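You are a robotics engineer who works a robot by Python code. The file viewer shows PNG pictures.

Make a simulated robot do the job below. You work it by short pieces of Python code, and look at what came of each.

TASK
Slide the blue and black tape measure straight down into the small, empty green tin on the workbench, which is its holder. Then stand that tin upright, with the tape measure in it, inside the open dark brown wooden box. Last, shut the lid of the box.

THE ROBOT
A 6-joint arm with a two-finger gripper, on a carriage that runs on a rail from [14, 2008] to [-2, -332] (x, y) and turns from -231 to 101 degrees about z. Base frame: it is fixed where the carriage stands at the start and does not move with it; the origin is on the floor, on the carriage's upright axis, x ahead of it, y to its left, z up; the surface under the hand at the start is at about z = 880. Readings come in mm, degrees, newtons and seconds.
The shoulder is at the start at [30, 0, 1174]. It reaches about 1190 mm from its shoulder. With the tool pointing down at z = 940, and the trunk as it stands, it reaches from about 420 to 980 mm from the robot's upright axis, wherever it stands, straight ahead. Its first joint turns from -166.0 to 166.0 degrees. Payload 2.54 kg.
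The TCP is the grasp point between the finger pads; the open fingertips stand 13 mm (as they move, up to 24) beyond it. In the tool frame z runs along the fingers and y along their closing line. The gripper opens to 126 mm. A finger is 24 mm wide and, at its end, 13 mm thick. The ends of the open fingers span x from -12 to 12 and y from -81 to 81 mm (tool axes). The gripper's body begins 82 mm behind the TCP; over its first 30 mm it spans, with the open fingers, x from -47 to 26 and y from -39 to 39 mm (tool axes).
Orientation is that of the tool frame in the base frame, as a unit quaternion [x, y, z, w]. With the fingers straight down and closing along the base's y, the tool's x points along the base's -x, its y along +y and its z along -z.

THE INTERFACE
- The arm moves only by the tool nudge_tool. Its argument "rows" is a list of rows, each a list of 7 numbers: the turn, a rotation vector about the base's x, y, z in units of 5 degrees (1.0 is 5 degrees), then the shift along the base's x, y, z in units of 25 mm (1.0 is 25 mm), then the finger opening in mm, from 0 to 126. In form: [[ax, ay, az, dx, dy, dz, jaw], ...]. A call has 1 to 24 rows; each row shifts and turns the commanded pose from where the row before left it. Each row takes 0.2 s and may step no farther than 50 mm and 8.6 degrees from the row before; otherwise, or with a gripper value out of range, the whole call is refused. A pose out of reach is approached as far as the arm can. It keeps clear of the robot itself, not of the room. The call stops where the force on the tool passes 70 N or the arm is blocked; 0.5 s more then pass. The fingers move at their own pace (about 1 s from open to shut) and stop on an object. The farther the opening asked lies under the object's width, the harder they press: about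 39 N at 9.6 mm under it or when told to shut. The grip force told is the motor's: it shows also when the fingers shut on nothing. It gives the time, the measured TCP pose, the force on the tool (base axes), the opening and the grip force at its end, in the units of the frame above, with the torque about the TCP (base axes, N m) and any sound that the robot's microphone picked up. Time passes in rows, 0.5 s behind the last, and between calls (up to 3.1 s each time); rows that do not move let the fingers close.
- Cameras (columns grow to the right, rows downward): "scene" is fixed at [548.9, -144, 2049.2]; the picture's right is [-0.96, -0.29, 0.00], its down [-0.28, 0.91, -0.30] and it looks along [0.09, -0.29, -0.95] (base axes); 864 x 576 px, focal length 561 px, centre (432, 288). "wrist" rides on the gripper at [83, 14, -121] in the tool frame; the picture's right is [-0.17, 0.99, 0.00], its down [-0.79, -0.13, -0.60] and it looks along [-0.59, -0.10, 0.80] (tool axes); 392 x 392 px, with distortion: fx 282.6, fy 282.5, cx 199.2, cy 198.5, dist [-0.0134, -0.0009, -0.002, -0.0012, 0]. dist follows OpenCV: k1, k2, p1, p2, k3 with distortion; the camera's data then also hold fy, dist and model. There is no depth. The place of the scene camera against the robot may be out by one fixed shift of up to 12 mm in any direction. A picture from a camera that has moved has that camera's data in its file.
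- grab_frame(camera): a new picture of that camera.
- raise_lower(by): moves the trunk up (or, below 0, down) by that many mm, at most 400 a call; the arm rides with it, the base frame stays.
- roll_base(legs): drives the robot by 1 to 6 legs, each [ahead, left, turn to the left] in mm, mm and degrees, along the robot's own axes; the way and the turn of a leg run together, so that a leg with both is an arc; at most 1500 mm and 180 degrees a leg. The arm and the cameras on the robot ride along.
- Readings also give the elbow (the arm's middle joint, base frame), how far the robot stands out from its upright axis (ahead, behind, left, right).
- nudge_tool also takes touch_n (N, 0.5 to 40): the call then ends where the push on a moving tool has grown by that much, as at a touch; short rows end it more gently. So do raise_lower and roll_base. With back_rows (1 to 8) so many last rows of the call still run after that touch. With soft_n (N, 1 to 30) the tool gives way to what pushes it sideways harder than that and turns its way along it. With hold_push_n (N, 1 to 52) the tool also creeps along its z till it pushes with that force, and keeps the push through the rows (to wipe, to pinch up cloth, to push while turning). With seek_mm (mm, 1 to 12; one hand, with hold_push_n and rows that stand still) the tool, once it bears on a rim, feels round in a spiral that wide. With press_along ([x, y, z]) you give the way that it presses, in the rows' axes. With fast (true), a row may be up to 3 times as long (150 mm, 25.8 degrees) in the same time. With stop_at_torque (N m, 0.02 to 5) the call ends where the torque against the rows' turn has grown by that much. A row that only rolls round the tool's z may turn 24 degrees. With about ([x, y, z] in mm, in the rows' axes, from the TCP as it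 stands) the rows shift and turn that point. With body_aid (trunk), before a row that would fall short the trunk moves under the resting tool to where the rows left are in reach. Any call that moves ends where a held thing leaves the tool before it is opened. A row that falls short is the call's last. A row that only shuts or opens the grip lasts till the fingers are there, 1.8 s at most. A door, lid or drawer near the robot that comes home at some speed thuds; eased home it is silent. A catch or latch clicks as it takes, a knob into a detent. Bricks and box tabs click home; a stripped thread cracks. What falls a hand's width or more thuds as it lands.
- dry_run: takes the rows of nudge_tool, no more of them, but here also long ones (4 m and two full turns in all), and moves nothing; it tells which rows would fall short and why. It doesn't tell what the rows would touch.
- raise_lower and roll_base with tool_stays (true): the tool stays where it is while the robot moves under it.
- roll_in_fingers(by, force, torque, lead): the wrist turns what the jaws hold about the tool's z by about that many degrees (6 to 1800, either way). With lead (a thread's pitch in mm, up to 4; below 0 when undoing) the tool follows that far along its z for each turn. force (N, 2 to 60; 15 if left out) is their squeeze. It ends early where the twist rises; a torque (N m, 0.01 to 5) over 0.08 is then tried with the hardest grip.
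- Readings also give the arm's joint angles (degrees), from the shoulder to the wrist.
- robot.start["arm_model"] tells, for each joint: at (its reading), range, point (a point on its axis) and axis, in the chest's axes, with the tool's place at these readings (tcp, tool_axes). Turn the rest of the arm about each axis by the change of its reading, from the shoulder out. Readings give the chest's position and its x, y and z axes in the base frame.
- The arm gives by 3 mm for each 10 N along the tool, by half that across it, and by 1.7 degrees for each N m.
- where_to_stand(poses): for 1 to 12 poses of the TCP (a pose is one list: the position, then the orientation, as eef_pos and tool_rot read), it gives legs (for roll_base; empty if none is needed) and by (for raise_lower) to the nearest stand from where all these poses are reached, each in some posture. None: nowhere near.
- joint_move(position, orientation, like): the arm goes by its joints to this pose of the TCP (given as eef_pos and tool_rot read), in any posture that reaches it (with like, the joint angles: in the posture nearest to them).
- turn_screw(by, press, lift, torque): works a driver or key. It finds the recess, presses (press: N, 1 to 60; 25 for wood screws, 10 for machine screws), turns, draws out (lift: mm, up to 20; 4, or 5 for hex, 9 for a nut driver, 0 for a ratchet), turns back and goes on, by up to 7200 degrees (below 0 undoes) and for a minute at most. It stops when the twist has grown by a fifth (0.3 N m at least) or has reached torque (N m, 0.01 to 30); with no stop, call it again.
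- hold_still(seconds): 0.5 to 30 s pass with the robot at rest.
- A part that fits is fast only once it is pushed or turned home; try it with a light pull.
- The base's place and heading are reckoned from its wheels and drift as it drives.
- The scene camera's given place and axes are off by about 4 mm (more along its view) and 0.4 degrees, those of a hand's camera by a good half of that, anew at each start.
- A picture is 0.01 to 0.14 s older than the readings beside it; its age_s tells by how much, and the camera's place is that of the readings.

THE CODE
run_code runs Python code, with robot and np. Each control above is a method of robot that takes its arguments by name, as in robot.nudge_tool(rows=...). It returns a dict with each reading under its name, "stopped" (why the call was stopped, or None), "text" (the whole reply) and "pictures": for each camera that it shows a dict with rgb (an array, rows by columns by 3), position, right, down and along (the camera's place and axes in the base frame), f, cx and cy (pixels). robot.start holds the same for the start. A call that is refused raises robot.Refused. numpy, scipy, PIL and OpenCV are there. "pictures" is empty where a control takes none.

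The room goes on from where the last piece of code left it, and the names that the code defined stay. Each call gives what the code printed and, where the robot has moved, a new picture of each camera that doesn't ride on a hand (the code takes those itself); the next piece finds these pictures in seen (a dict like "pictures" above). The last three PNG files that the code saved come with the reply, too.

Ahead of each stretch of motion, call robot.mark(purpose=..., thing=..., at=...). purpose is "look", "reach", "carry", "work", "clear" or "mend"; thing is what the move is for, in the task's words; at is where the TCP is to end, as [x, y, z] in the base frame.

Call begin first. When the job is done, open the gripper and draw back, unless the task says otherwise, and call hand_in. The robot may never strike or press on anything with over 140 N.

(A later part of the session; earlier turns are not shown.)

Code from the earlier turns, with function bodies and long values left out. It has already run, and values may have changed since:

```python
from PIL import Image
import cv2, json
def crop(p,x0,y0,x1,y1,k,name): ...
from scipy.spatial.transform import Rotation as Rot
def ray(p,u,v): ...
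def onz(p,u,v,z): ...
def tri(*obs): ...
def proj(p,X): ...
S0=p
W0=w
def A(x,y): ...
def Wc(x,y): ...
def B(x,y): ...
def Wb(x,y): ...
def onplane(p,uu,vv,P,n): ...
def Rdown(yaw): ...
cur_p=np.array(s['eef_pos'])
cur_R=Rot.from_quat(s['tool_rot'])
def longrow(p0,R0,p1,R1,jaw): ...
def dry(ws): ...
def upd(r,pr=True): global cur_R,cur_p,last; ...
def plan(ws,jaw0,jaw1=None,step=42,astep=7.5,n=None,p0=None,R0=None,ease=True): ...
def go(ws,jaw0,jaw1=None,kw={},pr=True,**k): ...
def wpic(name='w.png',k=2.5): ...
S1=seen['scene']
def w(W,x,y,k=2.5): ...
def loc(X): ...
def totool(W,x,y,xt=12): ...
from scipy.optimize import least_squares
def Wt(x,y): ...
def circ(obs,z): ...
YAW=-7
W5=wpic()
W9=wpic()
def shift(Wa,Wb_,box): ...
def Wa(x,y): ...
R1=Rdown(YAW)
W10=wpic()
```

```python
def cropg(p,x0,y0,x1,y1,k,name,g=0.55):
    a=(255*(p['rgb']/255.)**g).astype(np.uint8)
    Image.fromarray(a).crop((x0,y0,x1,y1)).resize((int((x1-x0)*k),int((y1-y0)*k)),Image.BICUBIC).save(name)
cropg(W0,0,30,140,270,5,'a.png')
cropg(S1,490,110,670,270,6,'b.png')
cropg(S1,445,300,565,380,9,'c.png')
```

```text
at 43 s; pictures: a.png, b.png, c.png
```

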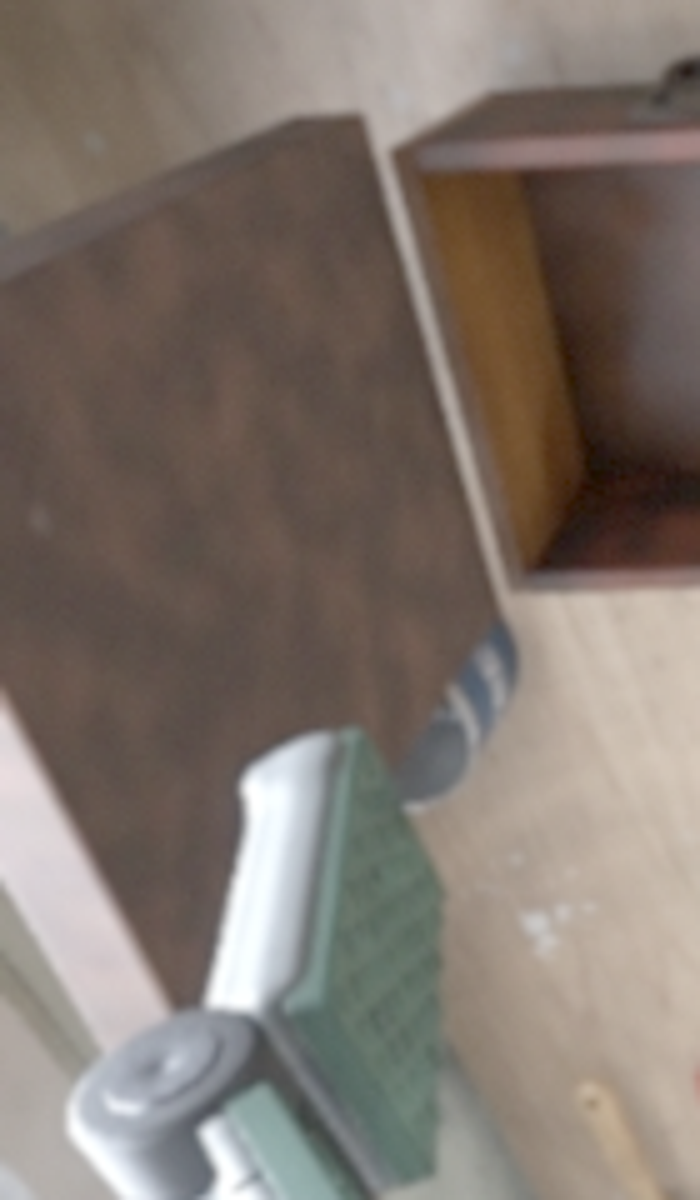

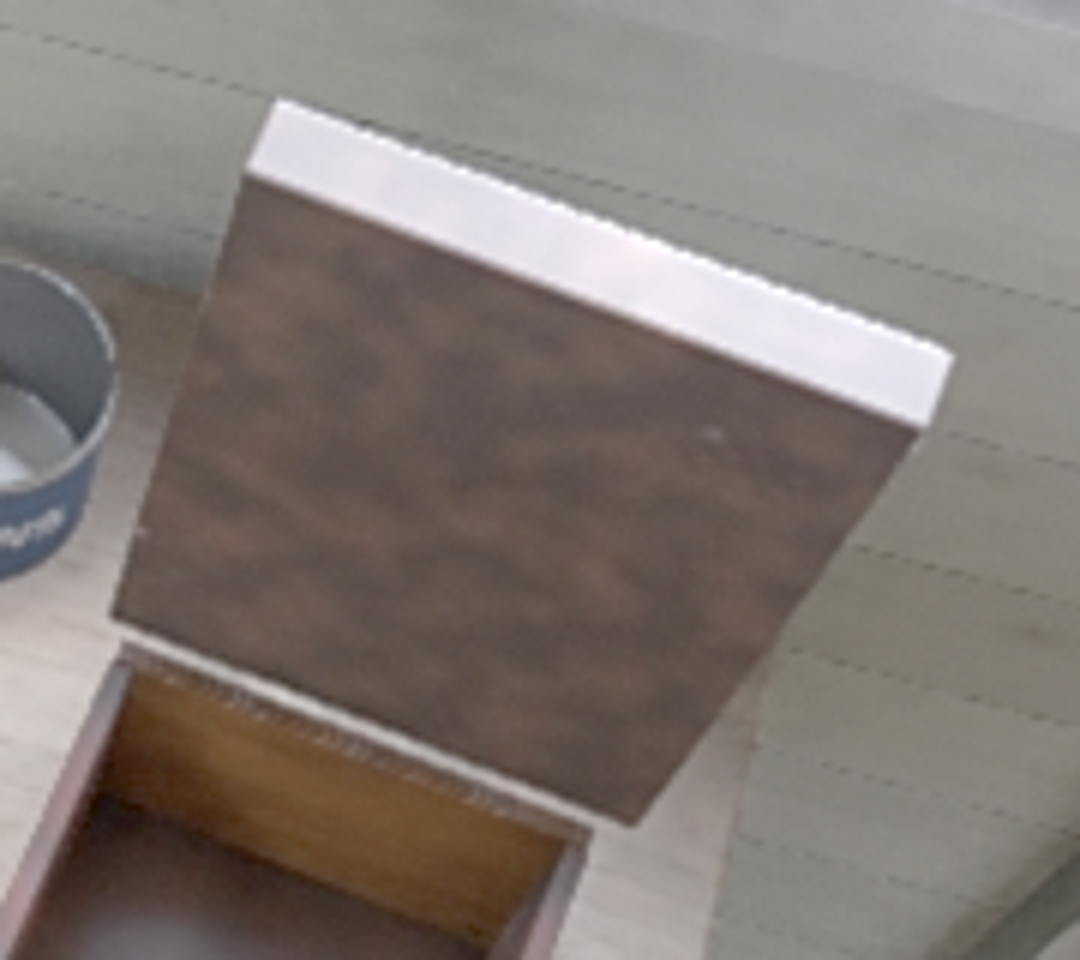

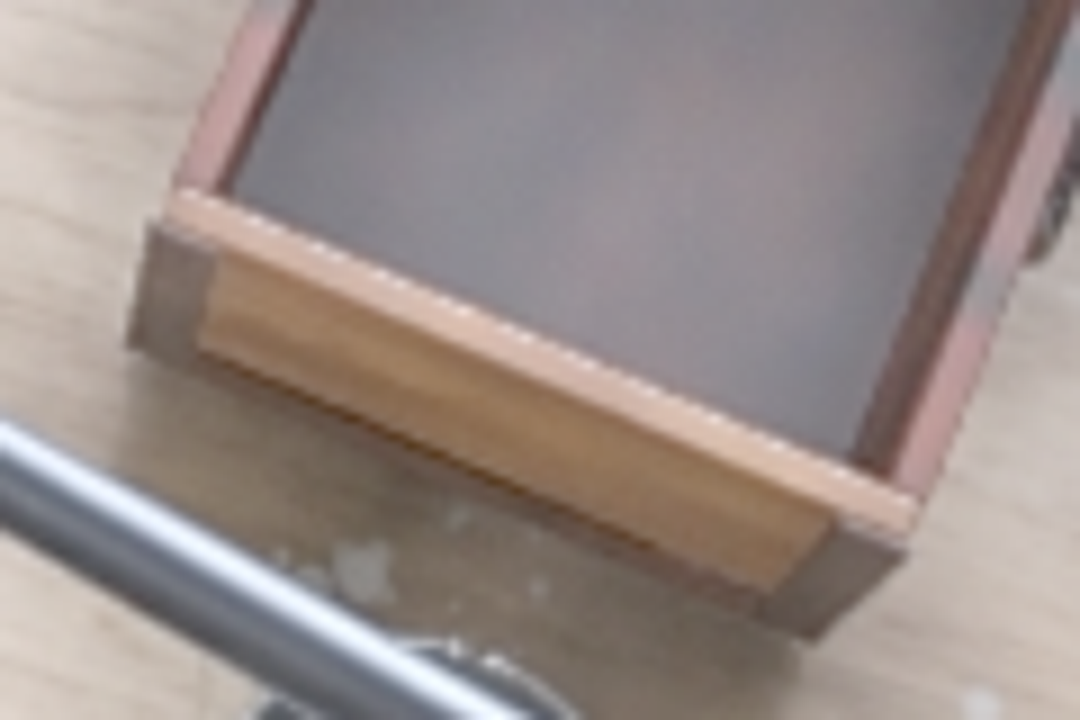

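```python
def La(x,y): return (W0,0+x/5-.5,30+y/5-.5)
def Lb(x,y): return (S1,490+x/6-.5,110+y/6-.5)
def Lc(x,y): return (S1,445+x/9-.5,300+y/9-.5)
def model(q):
    cx,cy,yaw,L,Wd,zt,u0,z0,ang,LL,LW,T=q[:12]
    v=np.array([np.cos(np.radians(yaw)),np.sin(np.radians(yaw)),0]);u=np.array([-v[1],v[0],0]);Z=np.array([0,0,1.])
    C=np.array([cx,cy,zt]);P={}
    a=np.radians(ang);d=u*np.cos(a)+Z*np.sin(a);n=-u*np.sin(a)+Z*np.cos(a)
    for sn,sg in (('n',-1),('f',1)):
        P['F'+sn]=C+u*L/2+v*sg*Wd/2;P['B'+sn]=C-u*L/2+v*sg*Wd/2
        b=C-u*(L/2+u0)+Z*z0+v*sg*LW/2
        P['bi'+sn]=b;P['bo'+sn]=b+n*T;P['ti'+sn]=b+d*LL;P['to'+sn]=b+d*LL+n*T
    P['spot']=P['bin']+d*q[24]+v*q[25]
    return P
pts=[('Ff',Lc(166,215)),('Fn',Lc(908,535)),('Bf',Lb(128,643)),('Bn',Lb(596,831)),('bif',Lb(110,616)),('bin',Lb(635,828)),('tif',Lb(246,170)),('tin',Lb(925,432)),('tof',Lb(280,99)),('ton',Lb(955,357)),
 ('Fn',Wa(808,167)),('Ff',Wa(808,622)),('Bf',La(513,590)),('Bn',La(391,152)),('bin',La(361,114)),('bon',La(298,117)),('Ff',w(W10,853,511)),('bif',w(W10,189,603)),('spot',La(38,518)),('spot',Lb(714,433))]
lines=[(('tin','tif'),La(0,688)),(('tin','tif'),La(170,1005)),(('ton','tof'),La(0,880)),(('ton','tof'),La(98,1050)),(('bin','tin'),La(0,284)),(('bon','ton'),La(0,245)),(('bif','tif'),La(420,740)),(('bin','bif'),La(497,600)),(('bif','tif'),w(W10,70,838)),(('bin','bif'),w(W10,0,298)),(('Bn','Bf'),w(W10,0,266)),(('Bn','Bf'),w(W10,146,515)),(('Fn','Ff'),w(W10,943,0)),(('Fn','Ff'),w(W5,0,185)),(('Fn','Ff'),w(W5,245,630))]
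def cam(p,q):
    p=dict(p);M=np.array([p['right'],p['down'],p['along']]).T
    e=q[18:24] if 'dist' in p else q[12:18]
    p['position']=p['position']+M@e[:3];M=M@Rot.from_rotvec(e[3:],degrees=True).as_matrix()
    p['right'],p['down'],p['along']=M.T;return p
def res(q):
    P=model(q);r=[]
    for n,(p,a,b) in pts: r+=list((proj(cam(p,q),P[n])[0]-[a,b])/.5)
    for (n1,n2),(p,a,b) in lines:
        c=cam(p,q);o,d=ray(c,a,b);nn=np.cross(P[n1]-o,P[n2]-o);r.append(d@nn/np.linalg.norm(nn)*283/.5)
    r+=list(q[12:15]/7)+list(q[15:18]/.3)+list(q[18:21]/1.5)+list(q[21:24]/.2)
    return np.array(r)
q0=np.r_[464,-515,-7.5,245,170,997,8,0,97,260,188,20,np.zeros(12),200,40]
f=least_squares(res,q0);Q=f.x
sd=np.sqrt(np.diag(np.linalg.inv(f.jac.T@f.jac)))
for n,a,b in zip('cx cy yaw L W zt u0 z0 ang LL LW T'.split(),Q,sd): print(n,round(a,1),'+-',round(b,1))
print(Q[12:].round(2));print(f.fun.round(1))
for k,v_ in model(Q).items(): print(k,v_.round(1))
```

```text
cx 464.8 +- 1.6
cy -520.3 +- 1.6
yaw -7.3 +- 0.2
L 246.6 +- 0.5
W 168.1 +- 0.6
zt 998.5 +- 1.5
u0 7.7 +- 0.7
z0 -3.7 +- 1.0
ang 91.4 +- 0.3
LL 264.6 +- 1.6
LW 190.2 +- 0.7
T 24.5 +- 0.6
[-5.100e-01  3.830e+00  2.920e+00  4.000e-02  1.100e-01 -2.200e-01
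 -4.700e-01 -2.300e-01 -4.100e-01 -2.500e-01 -3.800e-01 -8.000e-02
  2.291e+02  4.593e+01]
[ 1.  -0.  -0.   0.4  0.8 -0.6  0.5 -0.  -0.9 -0.4 -0.6  0.1 -0.1 -0.2
  0.1  0.  -0.6 -0.2 -0.6  0.   0.6  0.4 -0.3  0.2 -0.8  1.  -0.2 -1.
  0.6 -0.4 -2.  -0.4  0.9 -0.3 -0.2  1.2  0.2  0.6  0.6  0.7 -1.1 -1.
  0.6  1.3  1.1  0.3 -0.5  0.5 -1.3  1.5  0.3  0.8 -0.6  0.3 -1.  -0.1
  0.5  0.4  0.1  0.4 -0.7 -0.3 -0.2 -0.3 -1.3 -1.9 -0.4]
Fn [ 397.1 -387.3  998.5]
Bn [ 365.7 -631.9  998.5]
bin [ 353.7 -638.1  994.8]
bon [ 350.6 -662.4  994.2]
tin [ 352.9 -644.4 1259.3]
ton [ 349.8 -668.7 1258.7]
Ff [ 563.8 -408.7  998.5]
Bf [ 532.4 -653.3  998.5]
bif [ 542.4 -662.3  994.8]
bof [ 539.3 -686.7  994.2]
tif [ 541.6 -668.7 1259.3]
tof [ 538.5 -693.  1258.7]
spot [ 398.6 -649.4 1223.8]
at 43 s; pictures: none, as the robot has not moved
```

```python
P=model(Q);byaw=Q[2]
v=np.array([np.cos(np.radians(byaw)),np.sin(np.radians(byaw)),0]);u=np.array([-v[1],v[0],0]);Z=np.array([0,0,1.])
Bm=(P['Bn']+P['Bf'])/2;Fm=(P['Fn']+P['Ff'])/2
H=Bm-5*u-2*Z
VO=20
E0=(P['tin']+P['tif'])/2+VO*v   # inner free edge
A0=Q[8]
def lidpose(ang,ov=21,tilt=None,c=None):
    Rl=Rot.from_rotvec(-v*(A0-ang),degrees=True)
    E=H+Rl.apply(E0-H);a=np.radians(ang);d=u*np.cos(a)+Z*np.sin(a);n=-u*np.sin(a)+Z*np.cos(a)
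    if tilt is None: tilt=60*min(1,(A0-ang)/(A0-8))
    if c is None: c=7.5
    Rt=Rot.from_rotvec(-v*tilt,degrees=True)*Rdown(byaw)
    F=E-ov*d-c*n
    return F-Rt.apply([0,20,22]),Rt
angs=[A0,80,70,60,50,40,30,20,8]
for a in angs: print(a,lidpose(a)[0].round(1))
top=lidpose(A0);pre=top[0]+[0,0,42]
endp=lidpose(-2,ov=6)
print(endp[0])
print(dry([([463,-510,1100],R1),([465,-575,1290],R1),(pre,top[1])]+[lidpose(a) for a in angs]+[endp,(endp[0]+40*u+10*Z,endp[1]),(endp[0]+70*u+100*Z,endp[1])]))
```

```text
91.37843277785464 [ 465.5 -671.  1260.5]
80 [ 472.1 -620.3 1258.6]
70 [ 477.6 -576.9 1248.7]
60 [ 482.9 -535.9 1231.6]
50 [ 487.7 -498.6 1207.8]
40 [ 491.9 -465.9 1178. ]
30 [ 495.4 -438.9 1143.1]
20 [ 498.  -418.3 1104.1]
8 [ 500.  -402.8 1053.8]
[ 502.10057672 -386.58773049 1011.07789732]
every row is in reach
at 43 s; pictures: scene
```

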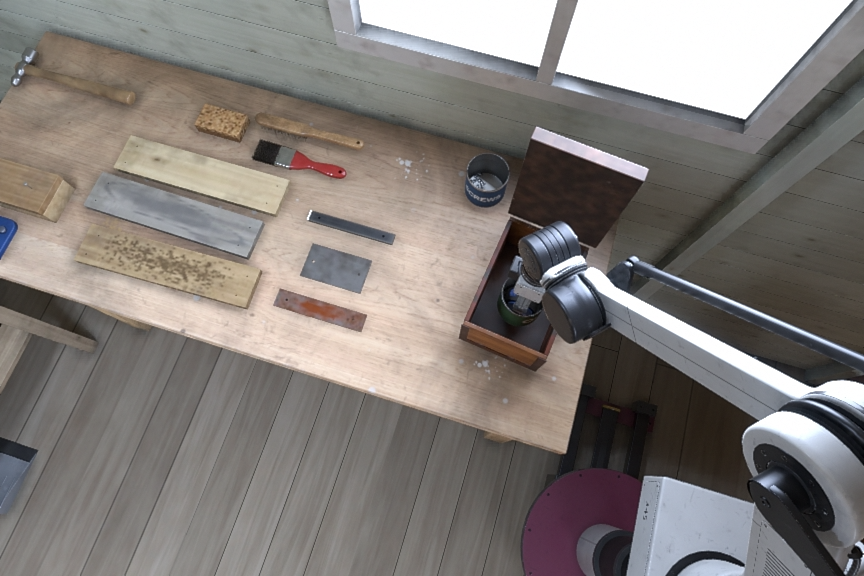

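```python
robot.mark(purpose='reach',thing='lid of the box',at=[float(x) for x in top[0]])
go([([462.6,-508.5,1040],R1),([464,-555,1245],R1),([465,-615,1303],top[1]),(pre,top[1])],36,step=38)
W13=wpic()
def overlay(W,name,P,k=2.5,extra=[]):
    im=np.array(Image.fromarray((255*(W['rgb']/255.)**.7).astype(np.uint8)).resize((int(W['rgb'].shape[1]*k),int(W['rgb'].shape[0]*k)),Image.BICUBIC));c=cam(W,Q)
    for a,b in [('tin','tif'),('ton','tof'),('Fn','Ff'),('Fn','Bn'),('Ff','Bf'),('Bn','Bf')]+extra:
        X=np.linspace(P[a],P[b],20);X=X[(X-c['position'])@c['along']>20]
        if len(X):
          for q in proj(c,X):
            if np.abs(q).max()<2000: cv2.circle(im,tuple(int(round((t+.5)*k)) for t in q),2,(255,255,0),-1)
    Image.fromarray(im).save(name)
overlay(W13,'w.png',P)
```

```text
t: 45.7
eef_pos: [466.8, -671.3, 1303.6]
tool_rot: [0.065, 0.998, 0.003, -0.001]
contact_force: [-0.4, -0.8, -0.1]
torque: [0.02, 0.0, 0.01]
opening: 34.1
grasp_force: 0.1
joint angles: [54.8, 33.2, 0.0, 91.4, 0.1, 90.3, -47.4]
elbow: [170.4, -254.9, 1549.0]
joints allow a turn about the tool's z of: [220.0, -120.0]
trunk travel left (down, up): [-394.0, 96.0]
robot x, y, heading: [-1.7, -49.2, 0.0]
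stands out: [520.0, 238.0, 2293.0, 671.0]
chest position: [0.1, -55.0, 1172.4]
chest axes: [[1.0, 0.0, -0.0001], [0.0, 1.0, 0.0], [0.0001, 0.0, 1.0]]
at 46 s; pictures: scene, w.png
```

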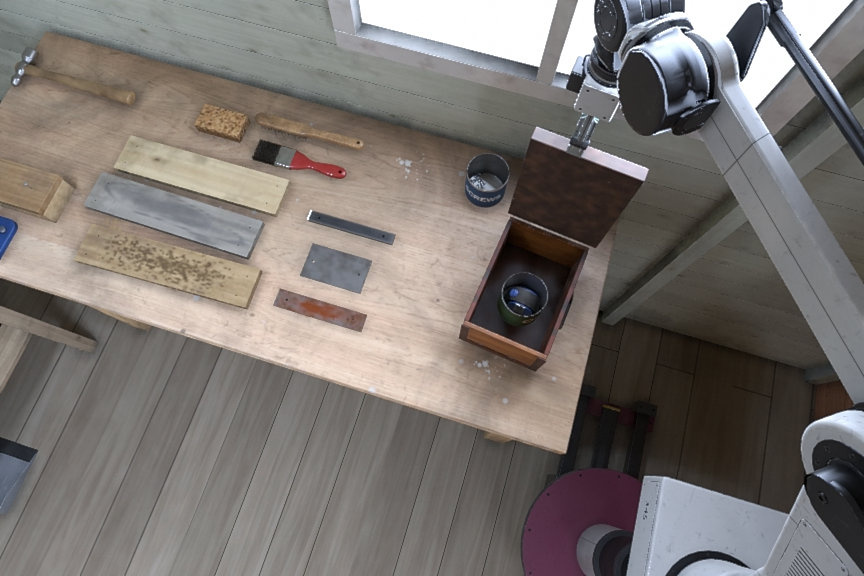

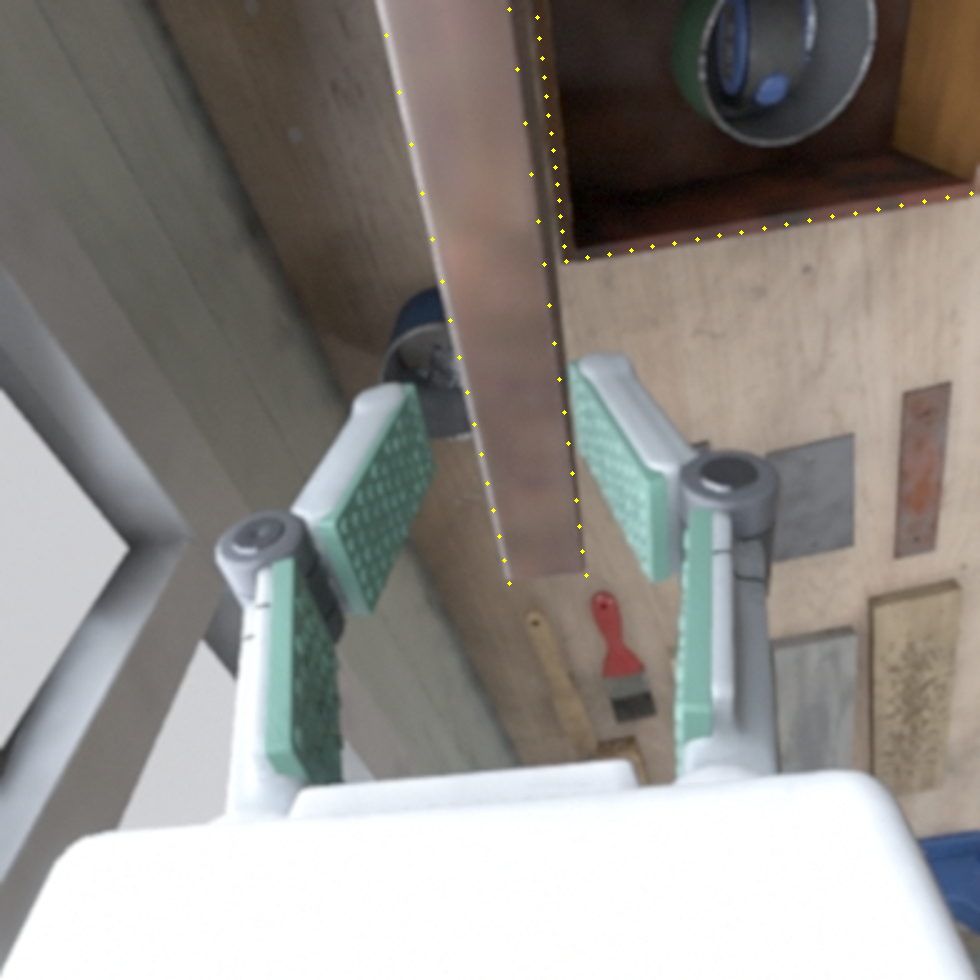

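```python
pts+=[('tif',w(W13,587,570)),('tof',w(W13,508,578)),('Bf',w(W13,566,263))]
lines+=[(('ton','tof'),w(W13,375,0)),(('tin','tif'),w(W13,510,0)),(('Bf','Ff'),w(W13,972,197))]
f=least_squares(res,Q);Q=f.x;print(Q[:12].round(1),Q[12:24].round(2),np.abs(f.fun).max())
P=model(Q);byaw=Q[2]
v=np.array([np.cos(np.radians(byaw)),np.sin(np.radians(byaw)),0]);u=np.array([-v[1],v[0],0])
Bm=(P['Bn']+P['Bf'])/2;Fm=(P['Fn']+P['Ff'])/2;H=Bm-5*u-2*Z;E0=(P['tin']+P['tif'])/2+VO*v;A0=Q[8]
print(E0,Bm,Fm,lidpose(A0)[0])
print(totool(W13,569,363),totool(W13,416,386),totool(W13,436,464,-12),totool(W13,576,445,-12))
```

```text
[ 464.2 -519.9   -7.2  246.4  168.6  998.5    7.1   -3.1   91.5  262.6
  189.7   25.4] [ 0.11  4.22  4.5   0.02  0.11 -0.29 -0.6   0.03 -0.33 -0.14 -0.29 -0.16] 2.6357129666515817
[ 466.78577545 -658.62293874 1257.9610577 ] [ 448.71365501 -642.17182658  998.54603025] [ 479.74859585 -397.69625529  998.54603025] [ 465.28141799 -670.47340921 1259.16739943]
[12.  16.  21.1] [ 12.  -18.3  21.1] [-12.  -19.4  25.3] [-12.   15.5  25.1]
at 46 s; pictures: none, as the robot has not moved
```

```python
top=lidpose(A0)
robot.mark(purpose='reach',thing='lid of the box',at=[float(x) for x in top[0]])
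go([top],42,step=20,pr=False);print(cur_p,last['contact_force'],last['opening'],last['stopped'])
if np.linalg.norm(last['contact_force'])<3 and not last['stopped']:
    robot.mark(purpose='work',thing='lid of the box',at=[float(x) for x in lidpose(0,ov=6)[0]])
    go([lidpose(a) for a in (85,78,70,62,55)],42,step=16)
W14=wpic()
```

```text
[ 466.2 -669.  1257.1] [0.7, -0.9, -0.4] 40.3 None
t: 49.7
eef_pos: [484.5, -516.6, 1220.1]
tool_rot: [0.061, 0.972, -0.228, -0.014]
contact_force: [0.3, 1.6, -0.4]
torque: [0.01, -0.01, -0.02]
opening: 40.7
grasp_force: 0.2
joint angles: [37.5, 14.9, 0.0, 115.0, -23.2, 77.0, -27.7]
elbow: [120.3, -125.1, 1604.2]
joints allow a turn about the tool's z of: [200.0, -140.0]
trunk travel left (down, up): [-394.0, 96.0]
robot x, y, heading: [-1.7, -49.2, 0.0]
stands out: [552.0, 238.0, 2293.0, 508.0]
chest position: [-0.1, -54.8, 1172.4]
chest axes: [[1.0, 0.0, 0.0], [0.0, 1.0, -0.0001], [0.0, 0.0001, 1.0]]
at 50 s; pictures: scene, w.png
```

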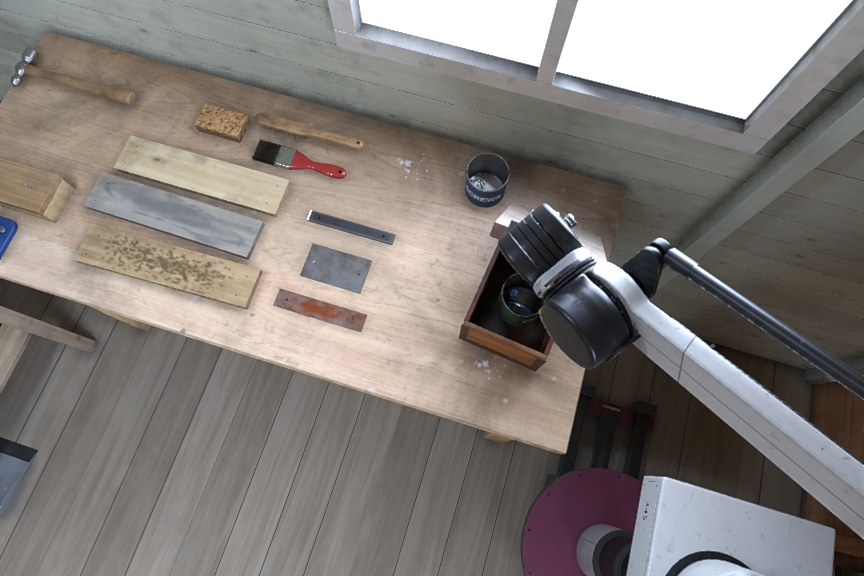

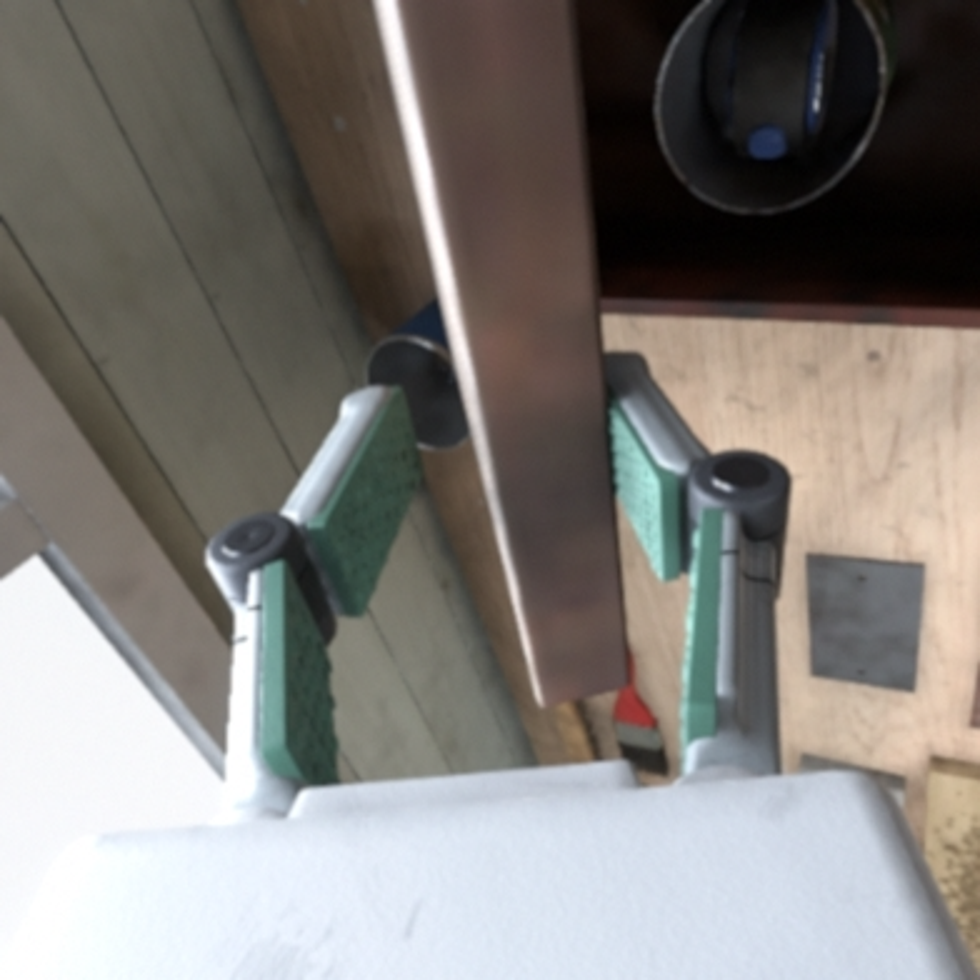

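```python
def lidcorner(W,x,y):
    c=cam(W,Q);X=onplane(*w(c,x,y),P['tif'],v)
    return X,cur_R.inv().apply(X-cur_p).round(1),np.round([(X-Bm)@u,(X-Bm)@Z,np.hypot((X-H)@u,(X-H)@Z)],1)
print(lidcorner(W14,627,686));print(lidcorner(W14,539,708))
print(np.hypot((E0-H)@u,(E0-H)@Z))
```

```text
(array([ 561.21570483, -509.09299118, 1209.95354108]), array([-75.2,  19.8,   1.6]), array([146.2, 211.4, 261.5]))
(array([ 558.72498961, -528.71342574, 1224.53359155]), array([-75.2,  -4.4,  -2.7]), array([126.4, 226. , 263.1]))
261.57143349244166
at 50 s; pictures: none, as the robot has not moved
```

```python
robot.mark(purpose='work',thing='lid of the box',at=[float(x) for x in lidpose(0,ov=6)[0]])
go([lidpose(a) for a in (47,39,31,23)]+[lidpose(15,ov=20),lidpose(7,ov=18)],42,step=18)
W15=wpic()
```

```text
t: 52.9
eef_pos: [499.9, -400.4, 1049.6]
tool_rot: [0.057, 0.864, -0.499, -0.035]
contact_force: [-0.4, -0.3, -1.4]
torque: [-0.03, 0.01, 0.03]
opening: 40.7
grasp_force: 0.9
joint angles: [16.1, 34.0, 0.0, 156.1, -59.8, 82.8, -4.5]
elbow: [270.3, -122.5, 1544.0]
joints allow a turn about the tool's z of: [170.0, -160.0]
trunk travel left (down, up): [-394.0, 96.0]
robot x, y, heading: [-1.7, -49.2, 0.0]
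stands out: [574.0, 238.0, 2293.0, 508.0]
chest position: [0.0, -55.0, 1172.4]
chest axes: [[1.0, 0.0, 0.0], [0.0, 1.0, 0.0], [0.0, 0.0, 1.0]]
at 53 s; pictures: scene, w.png
```

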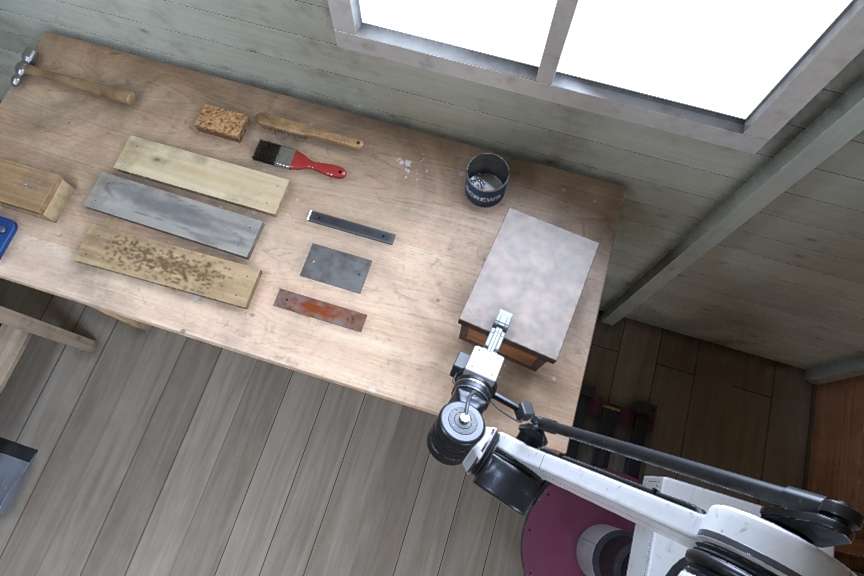

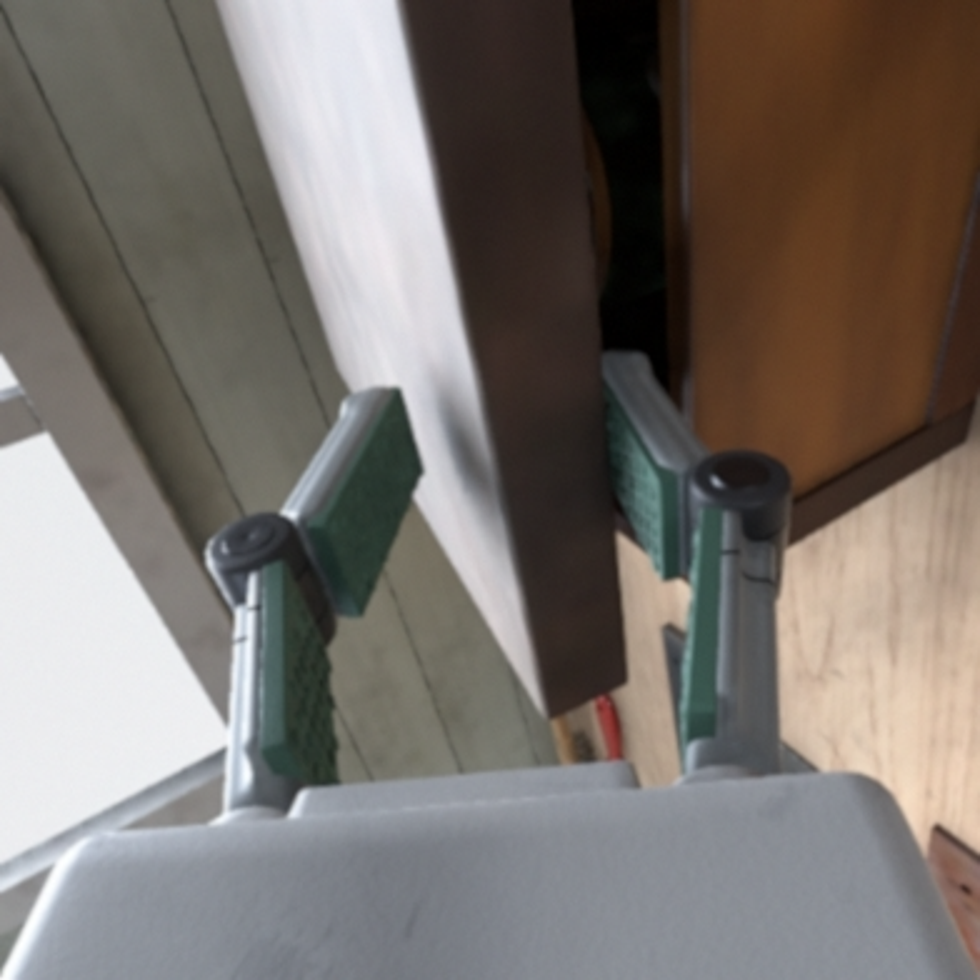

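```python
print(lidcorner(W15,627,682));print(lidcorner(W15,548,718))
def uz(X): return np.round([(X-Fm)@u,(X-Fm)@Z],1)
c=cam(W15,Q)
print('lid edge',uz(lidcorner(W15,627,682)[0]))
for q in [(684,5),(687,200),(689,400)]: print('wall top outer',uz(onz(*w(c,*q),Fm[2])))
for q in [(659,5),(668,370)]: print('wall top inner',uz(onz(*w(c,*q),Fm[2])))
print('tip out tool',totool(c,641,353),'upper tip',totool(c,401,388))
for n,t in [('tip in',[0,20,22]),('tip out',totool(c,641,353)),('tip out2',[0,33,22]),('upper tip',[0,-20.5,22]),('knuckle',[0,49,-26])]: print(n,uz(cur_p+cur_R.apply(t)))
cropg(W15,200,0,320,240,4,'a.png')
```

```text
(array([ 574.94219277, -400.96354445, 1029.12195552]), array([-74.5,  22.2,   1.9]), array([255.2,  30.6, 262.2]))
(array([ 574.54605509, -404.08409125, 1052.64985705]), array([-74.5,   0.3,  -7.1]), array([252. ,  54.1, 263.1]))
lid edge [ 8.7 30.6]
wall top outer [-0.8  0. ]
wall top outer [-0.7  0. ]
wall top outer [-0.7  0. ]
wall top inner [-7.3  0. ]
wall top inner [-7.9  0. ]
tip out tool [12.  32.8 21.6] upper tip [ 12.  -21.1  21.8]
tip in [-9.2 22.7]
tip out [-2.4 11.9]
tip out2 [-2.7 11.5]
upper tip [-29.4  57.8]
knuckle [46.9 21.6]
at 53 s; pictures: a.png
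```

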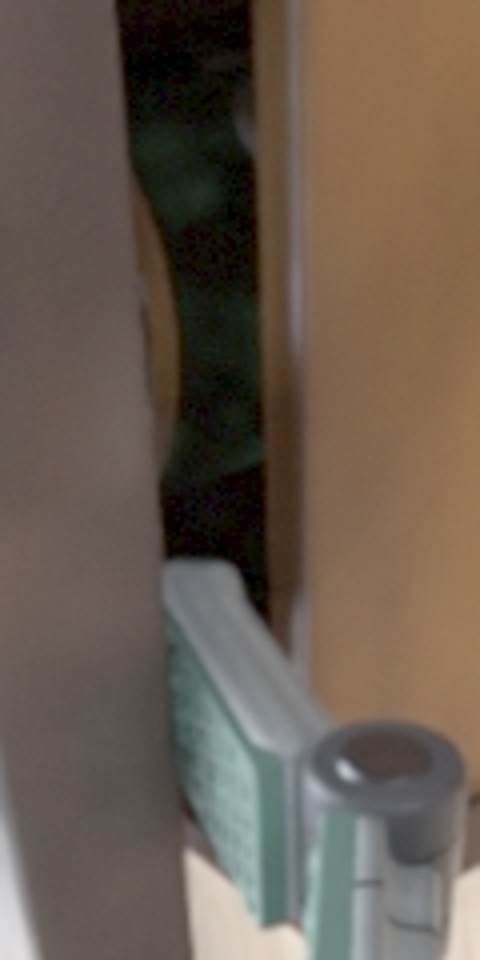

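```python
Rt=lidpose(0)[1]
def tippose(uu,zz): return (Fm+VO*v+uu*u+zz*Z-Rt.apply([0,20,22]),Rt)
robot.mark(purpose='work',thing='lid of the box',at=[float(x) for x in tippose(4,-10)[0]])
go([tippose(-1,17),tippose(3.5,9),tippose(4,-3),tippose(4.5,-11)],42,step=3,kw=dict(touch_n=5))
W16=wpic()
for n,t in [('tip in',[0,20,22]),('upper tip',[0,-20.5,22])]: print(n,uz(cur_p+cur_R.apply(t)))
```

```text
t: 56.1
eef_pos: [501.2, -387.6, 1017.4]
tool_rot: [0.055, 0.865, -0.498, -0.03]
contact_force: [0.8, 0.9, 3.1]
torque: [-0.11, 0.07, 0.02]
opening: 40.7
grasp_force: 0.7
joint angles: [14.8, 38.2, 0.0, 160.7, -59.6, 83.3, -3.7]
elbow: [297.2, -127.7, 1526.1]
joints allow a turn about the tool's z of: [170.0, -160.0]
trunk travel left (down, up): [-394.0, 96.0]
robot x, y, heading: [-1.7, -49.2, 0.0]
stands out: [572.0, 238.0, 2293.0, 508.0]
chest position: [-0.1, -54.8, 1172.5]
chest axes: [[1.0, 0.0, 0.0001], [0.0, 1.0, -0.0001], [-0.0001, 0.0001, 1.0]]
tip in [ 3.7 -9.5]
upper tip [-16.6  25.5]
at 56 s; pictures: scene, w.png
```

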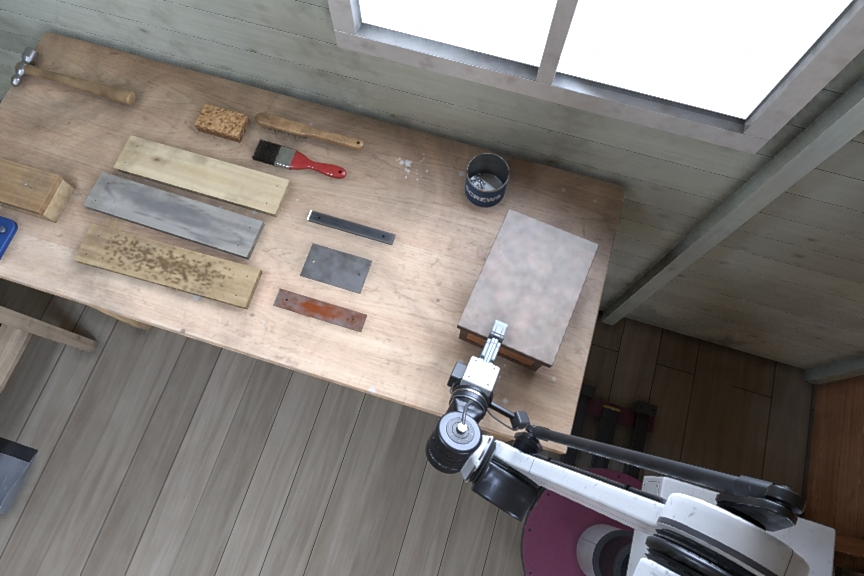

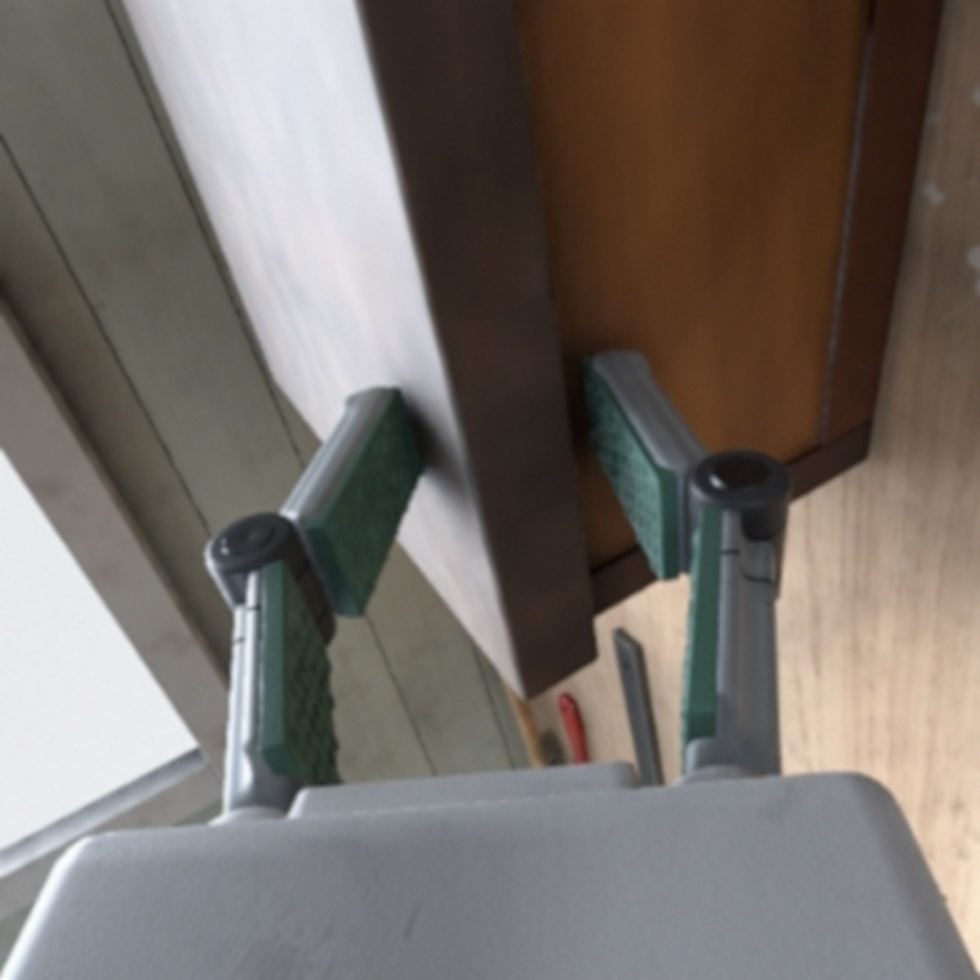

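```python
print('lid edge',uz(lidcorner(W16,598,657)[0]))
p0=cur_p.copy();e=p0+100*u+80*Z
robot.mark(purpose='clear',thing='lid of the box',at=[float(x) for x in e])
go([(p0+20*u+4*Z,Rt),(p0+55*u+30*Z,Rt),(e,Rt)],46,90,step=25)
W17=wpic()
print('lid edge check');
S=robot.grab_frame(camera='scene')['pictures']['scene']
d=np.abs(S['rgb'].astype(int)-S0['rgb'].astype(int)).sum(2);Image.fromarray(np.clip(d*2,0,255).astype(np.uint8)).save('d.png')
```

```text
lid edge [10.5  1.5]
t: 57.8
eef_pos: [513.2, -288.0, 1096.4]
tool_rot: [0.053, 0.865, -0.498, -0.031]
contact_force: [-0.2, 0.7, 0.2]
torque: [0.01, 0.02, -0.04]
opening: 88.6
grasp_force: 0.0
joint angles: [3.5, 26.9, 0.0, 150.0, -59.8, 93.0, 1.8]
elbow: [232.7, -66.0, 1573.3]
joints allow a turn about the tool's z of: [170.0, -170.0]
trunk travel left (down, up): [-394.0, 96.0]
robot x, y, heading: [-1.7, -49.2, 0.0]
stands out: [580.0, 237.0, 2293.0, 508.0]
chest position: [0.1, -54.9, 1172.4]
chest axes: [[1.0, -0.0001, -0.0002], [0.0001, 1.0, 0.0], [0.0002, 0.0, 1.0]]
lid edge check
at 58 s; pictures: scene, w.png, d.png
```

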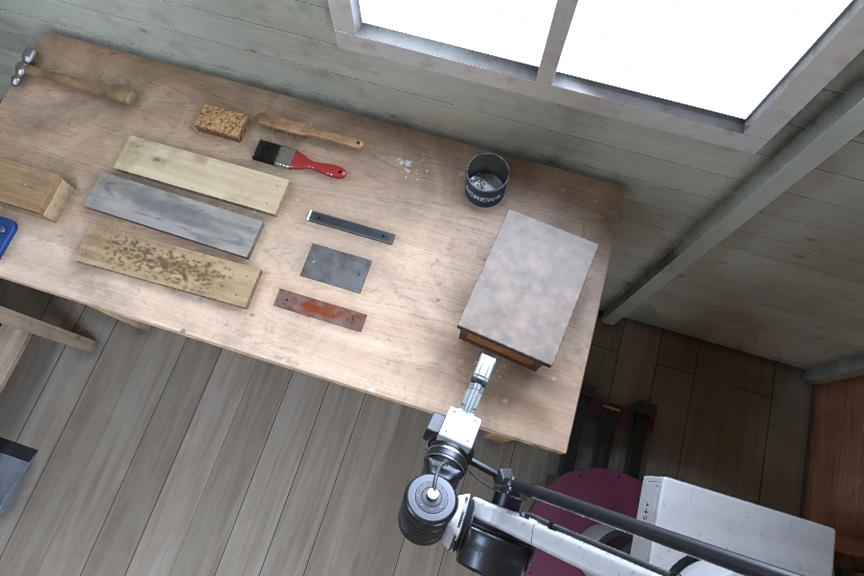

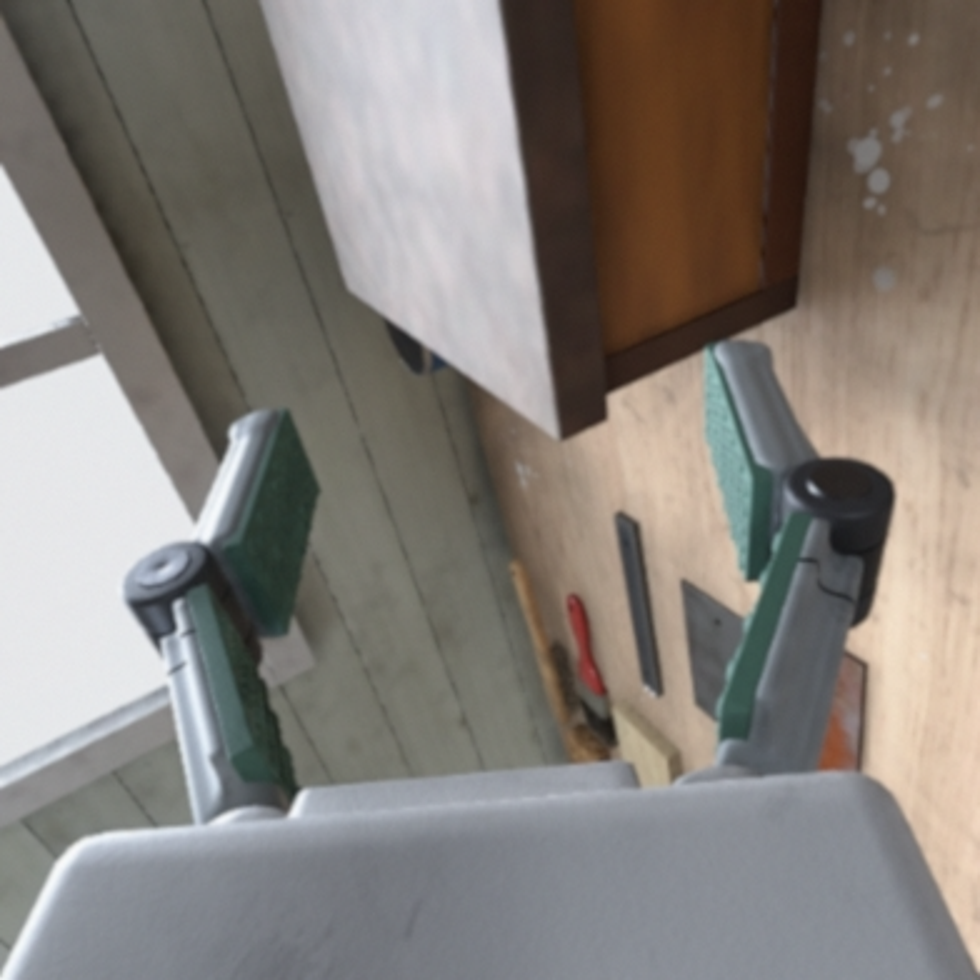

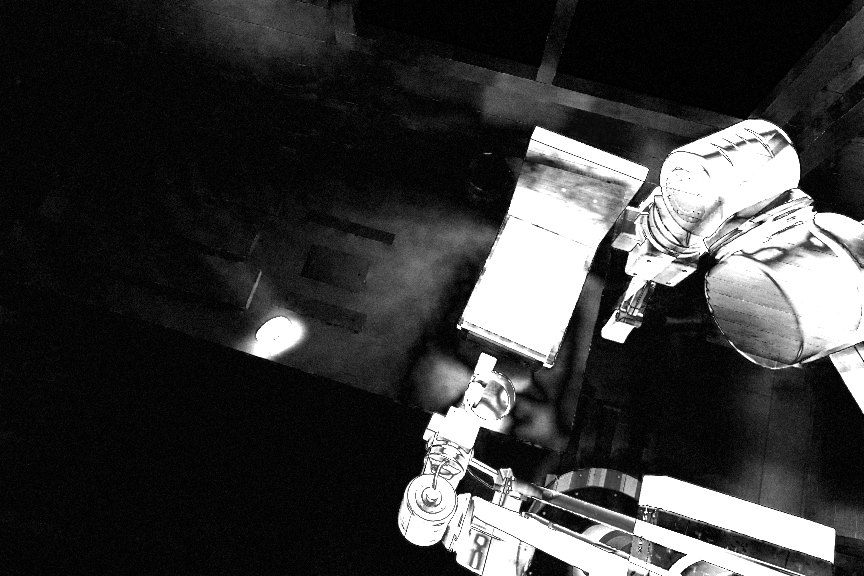

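Request:
hand_in()

```text
Handed in.
```

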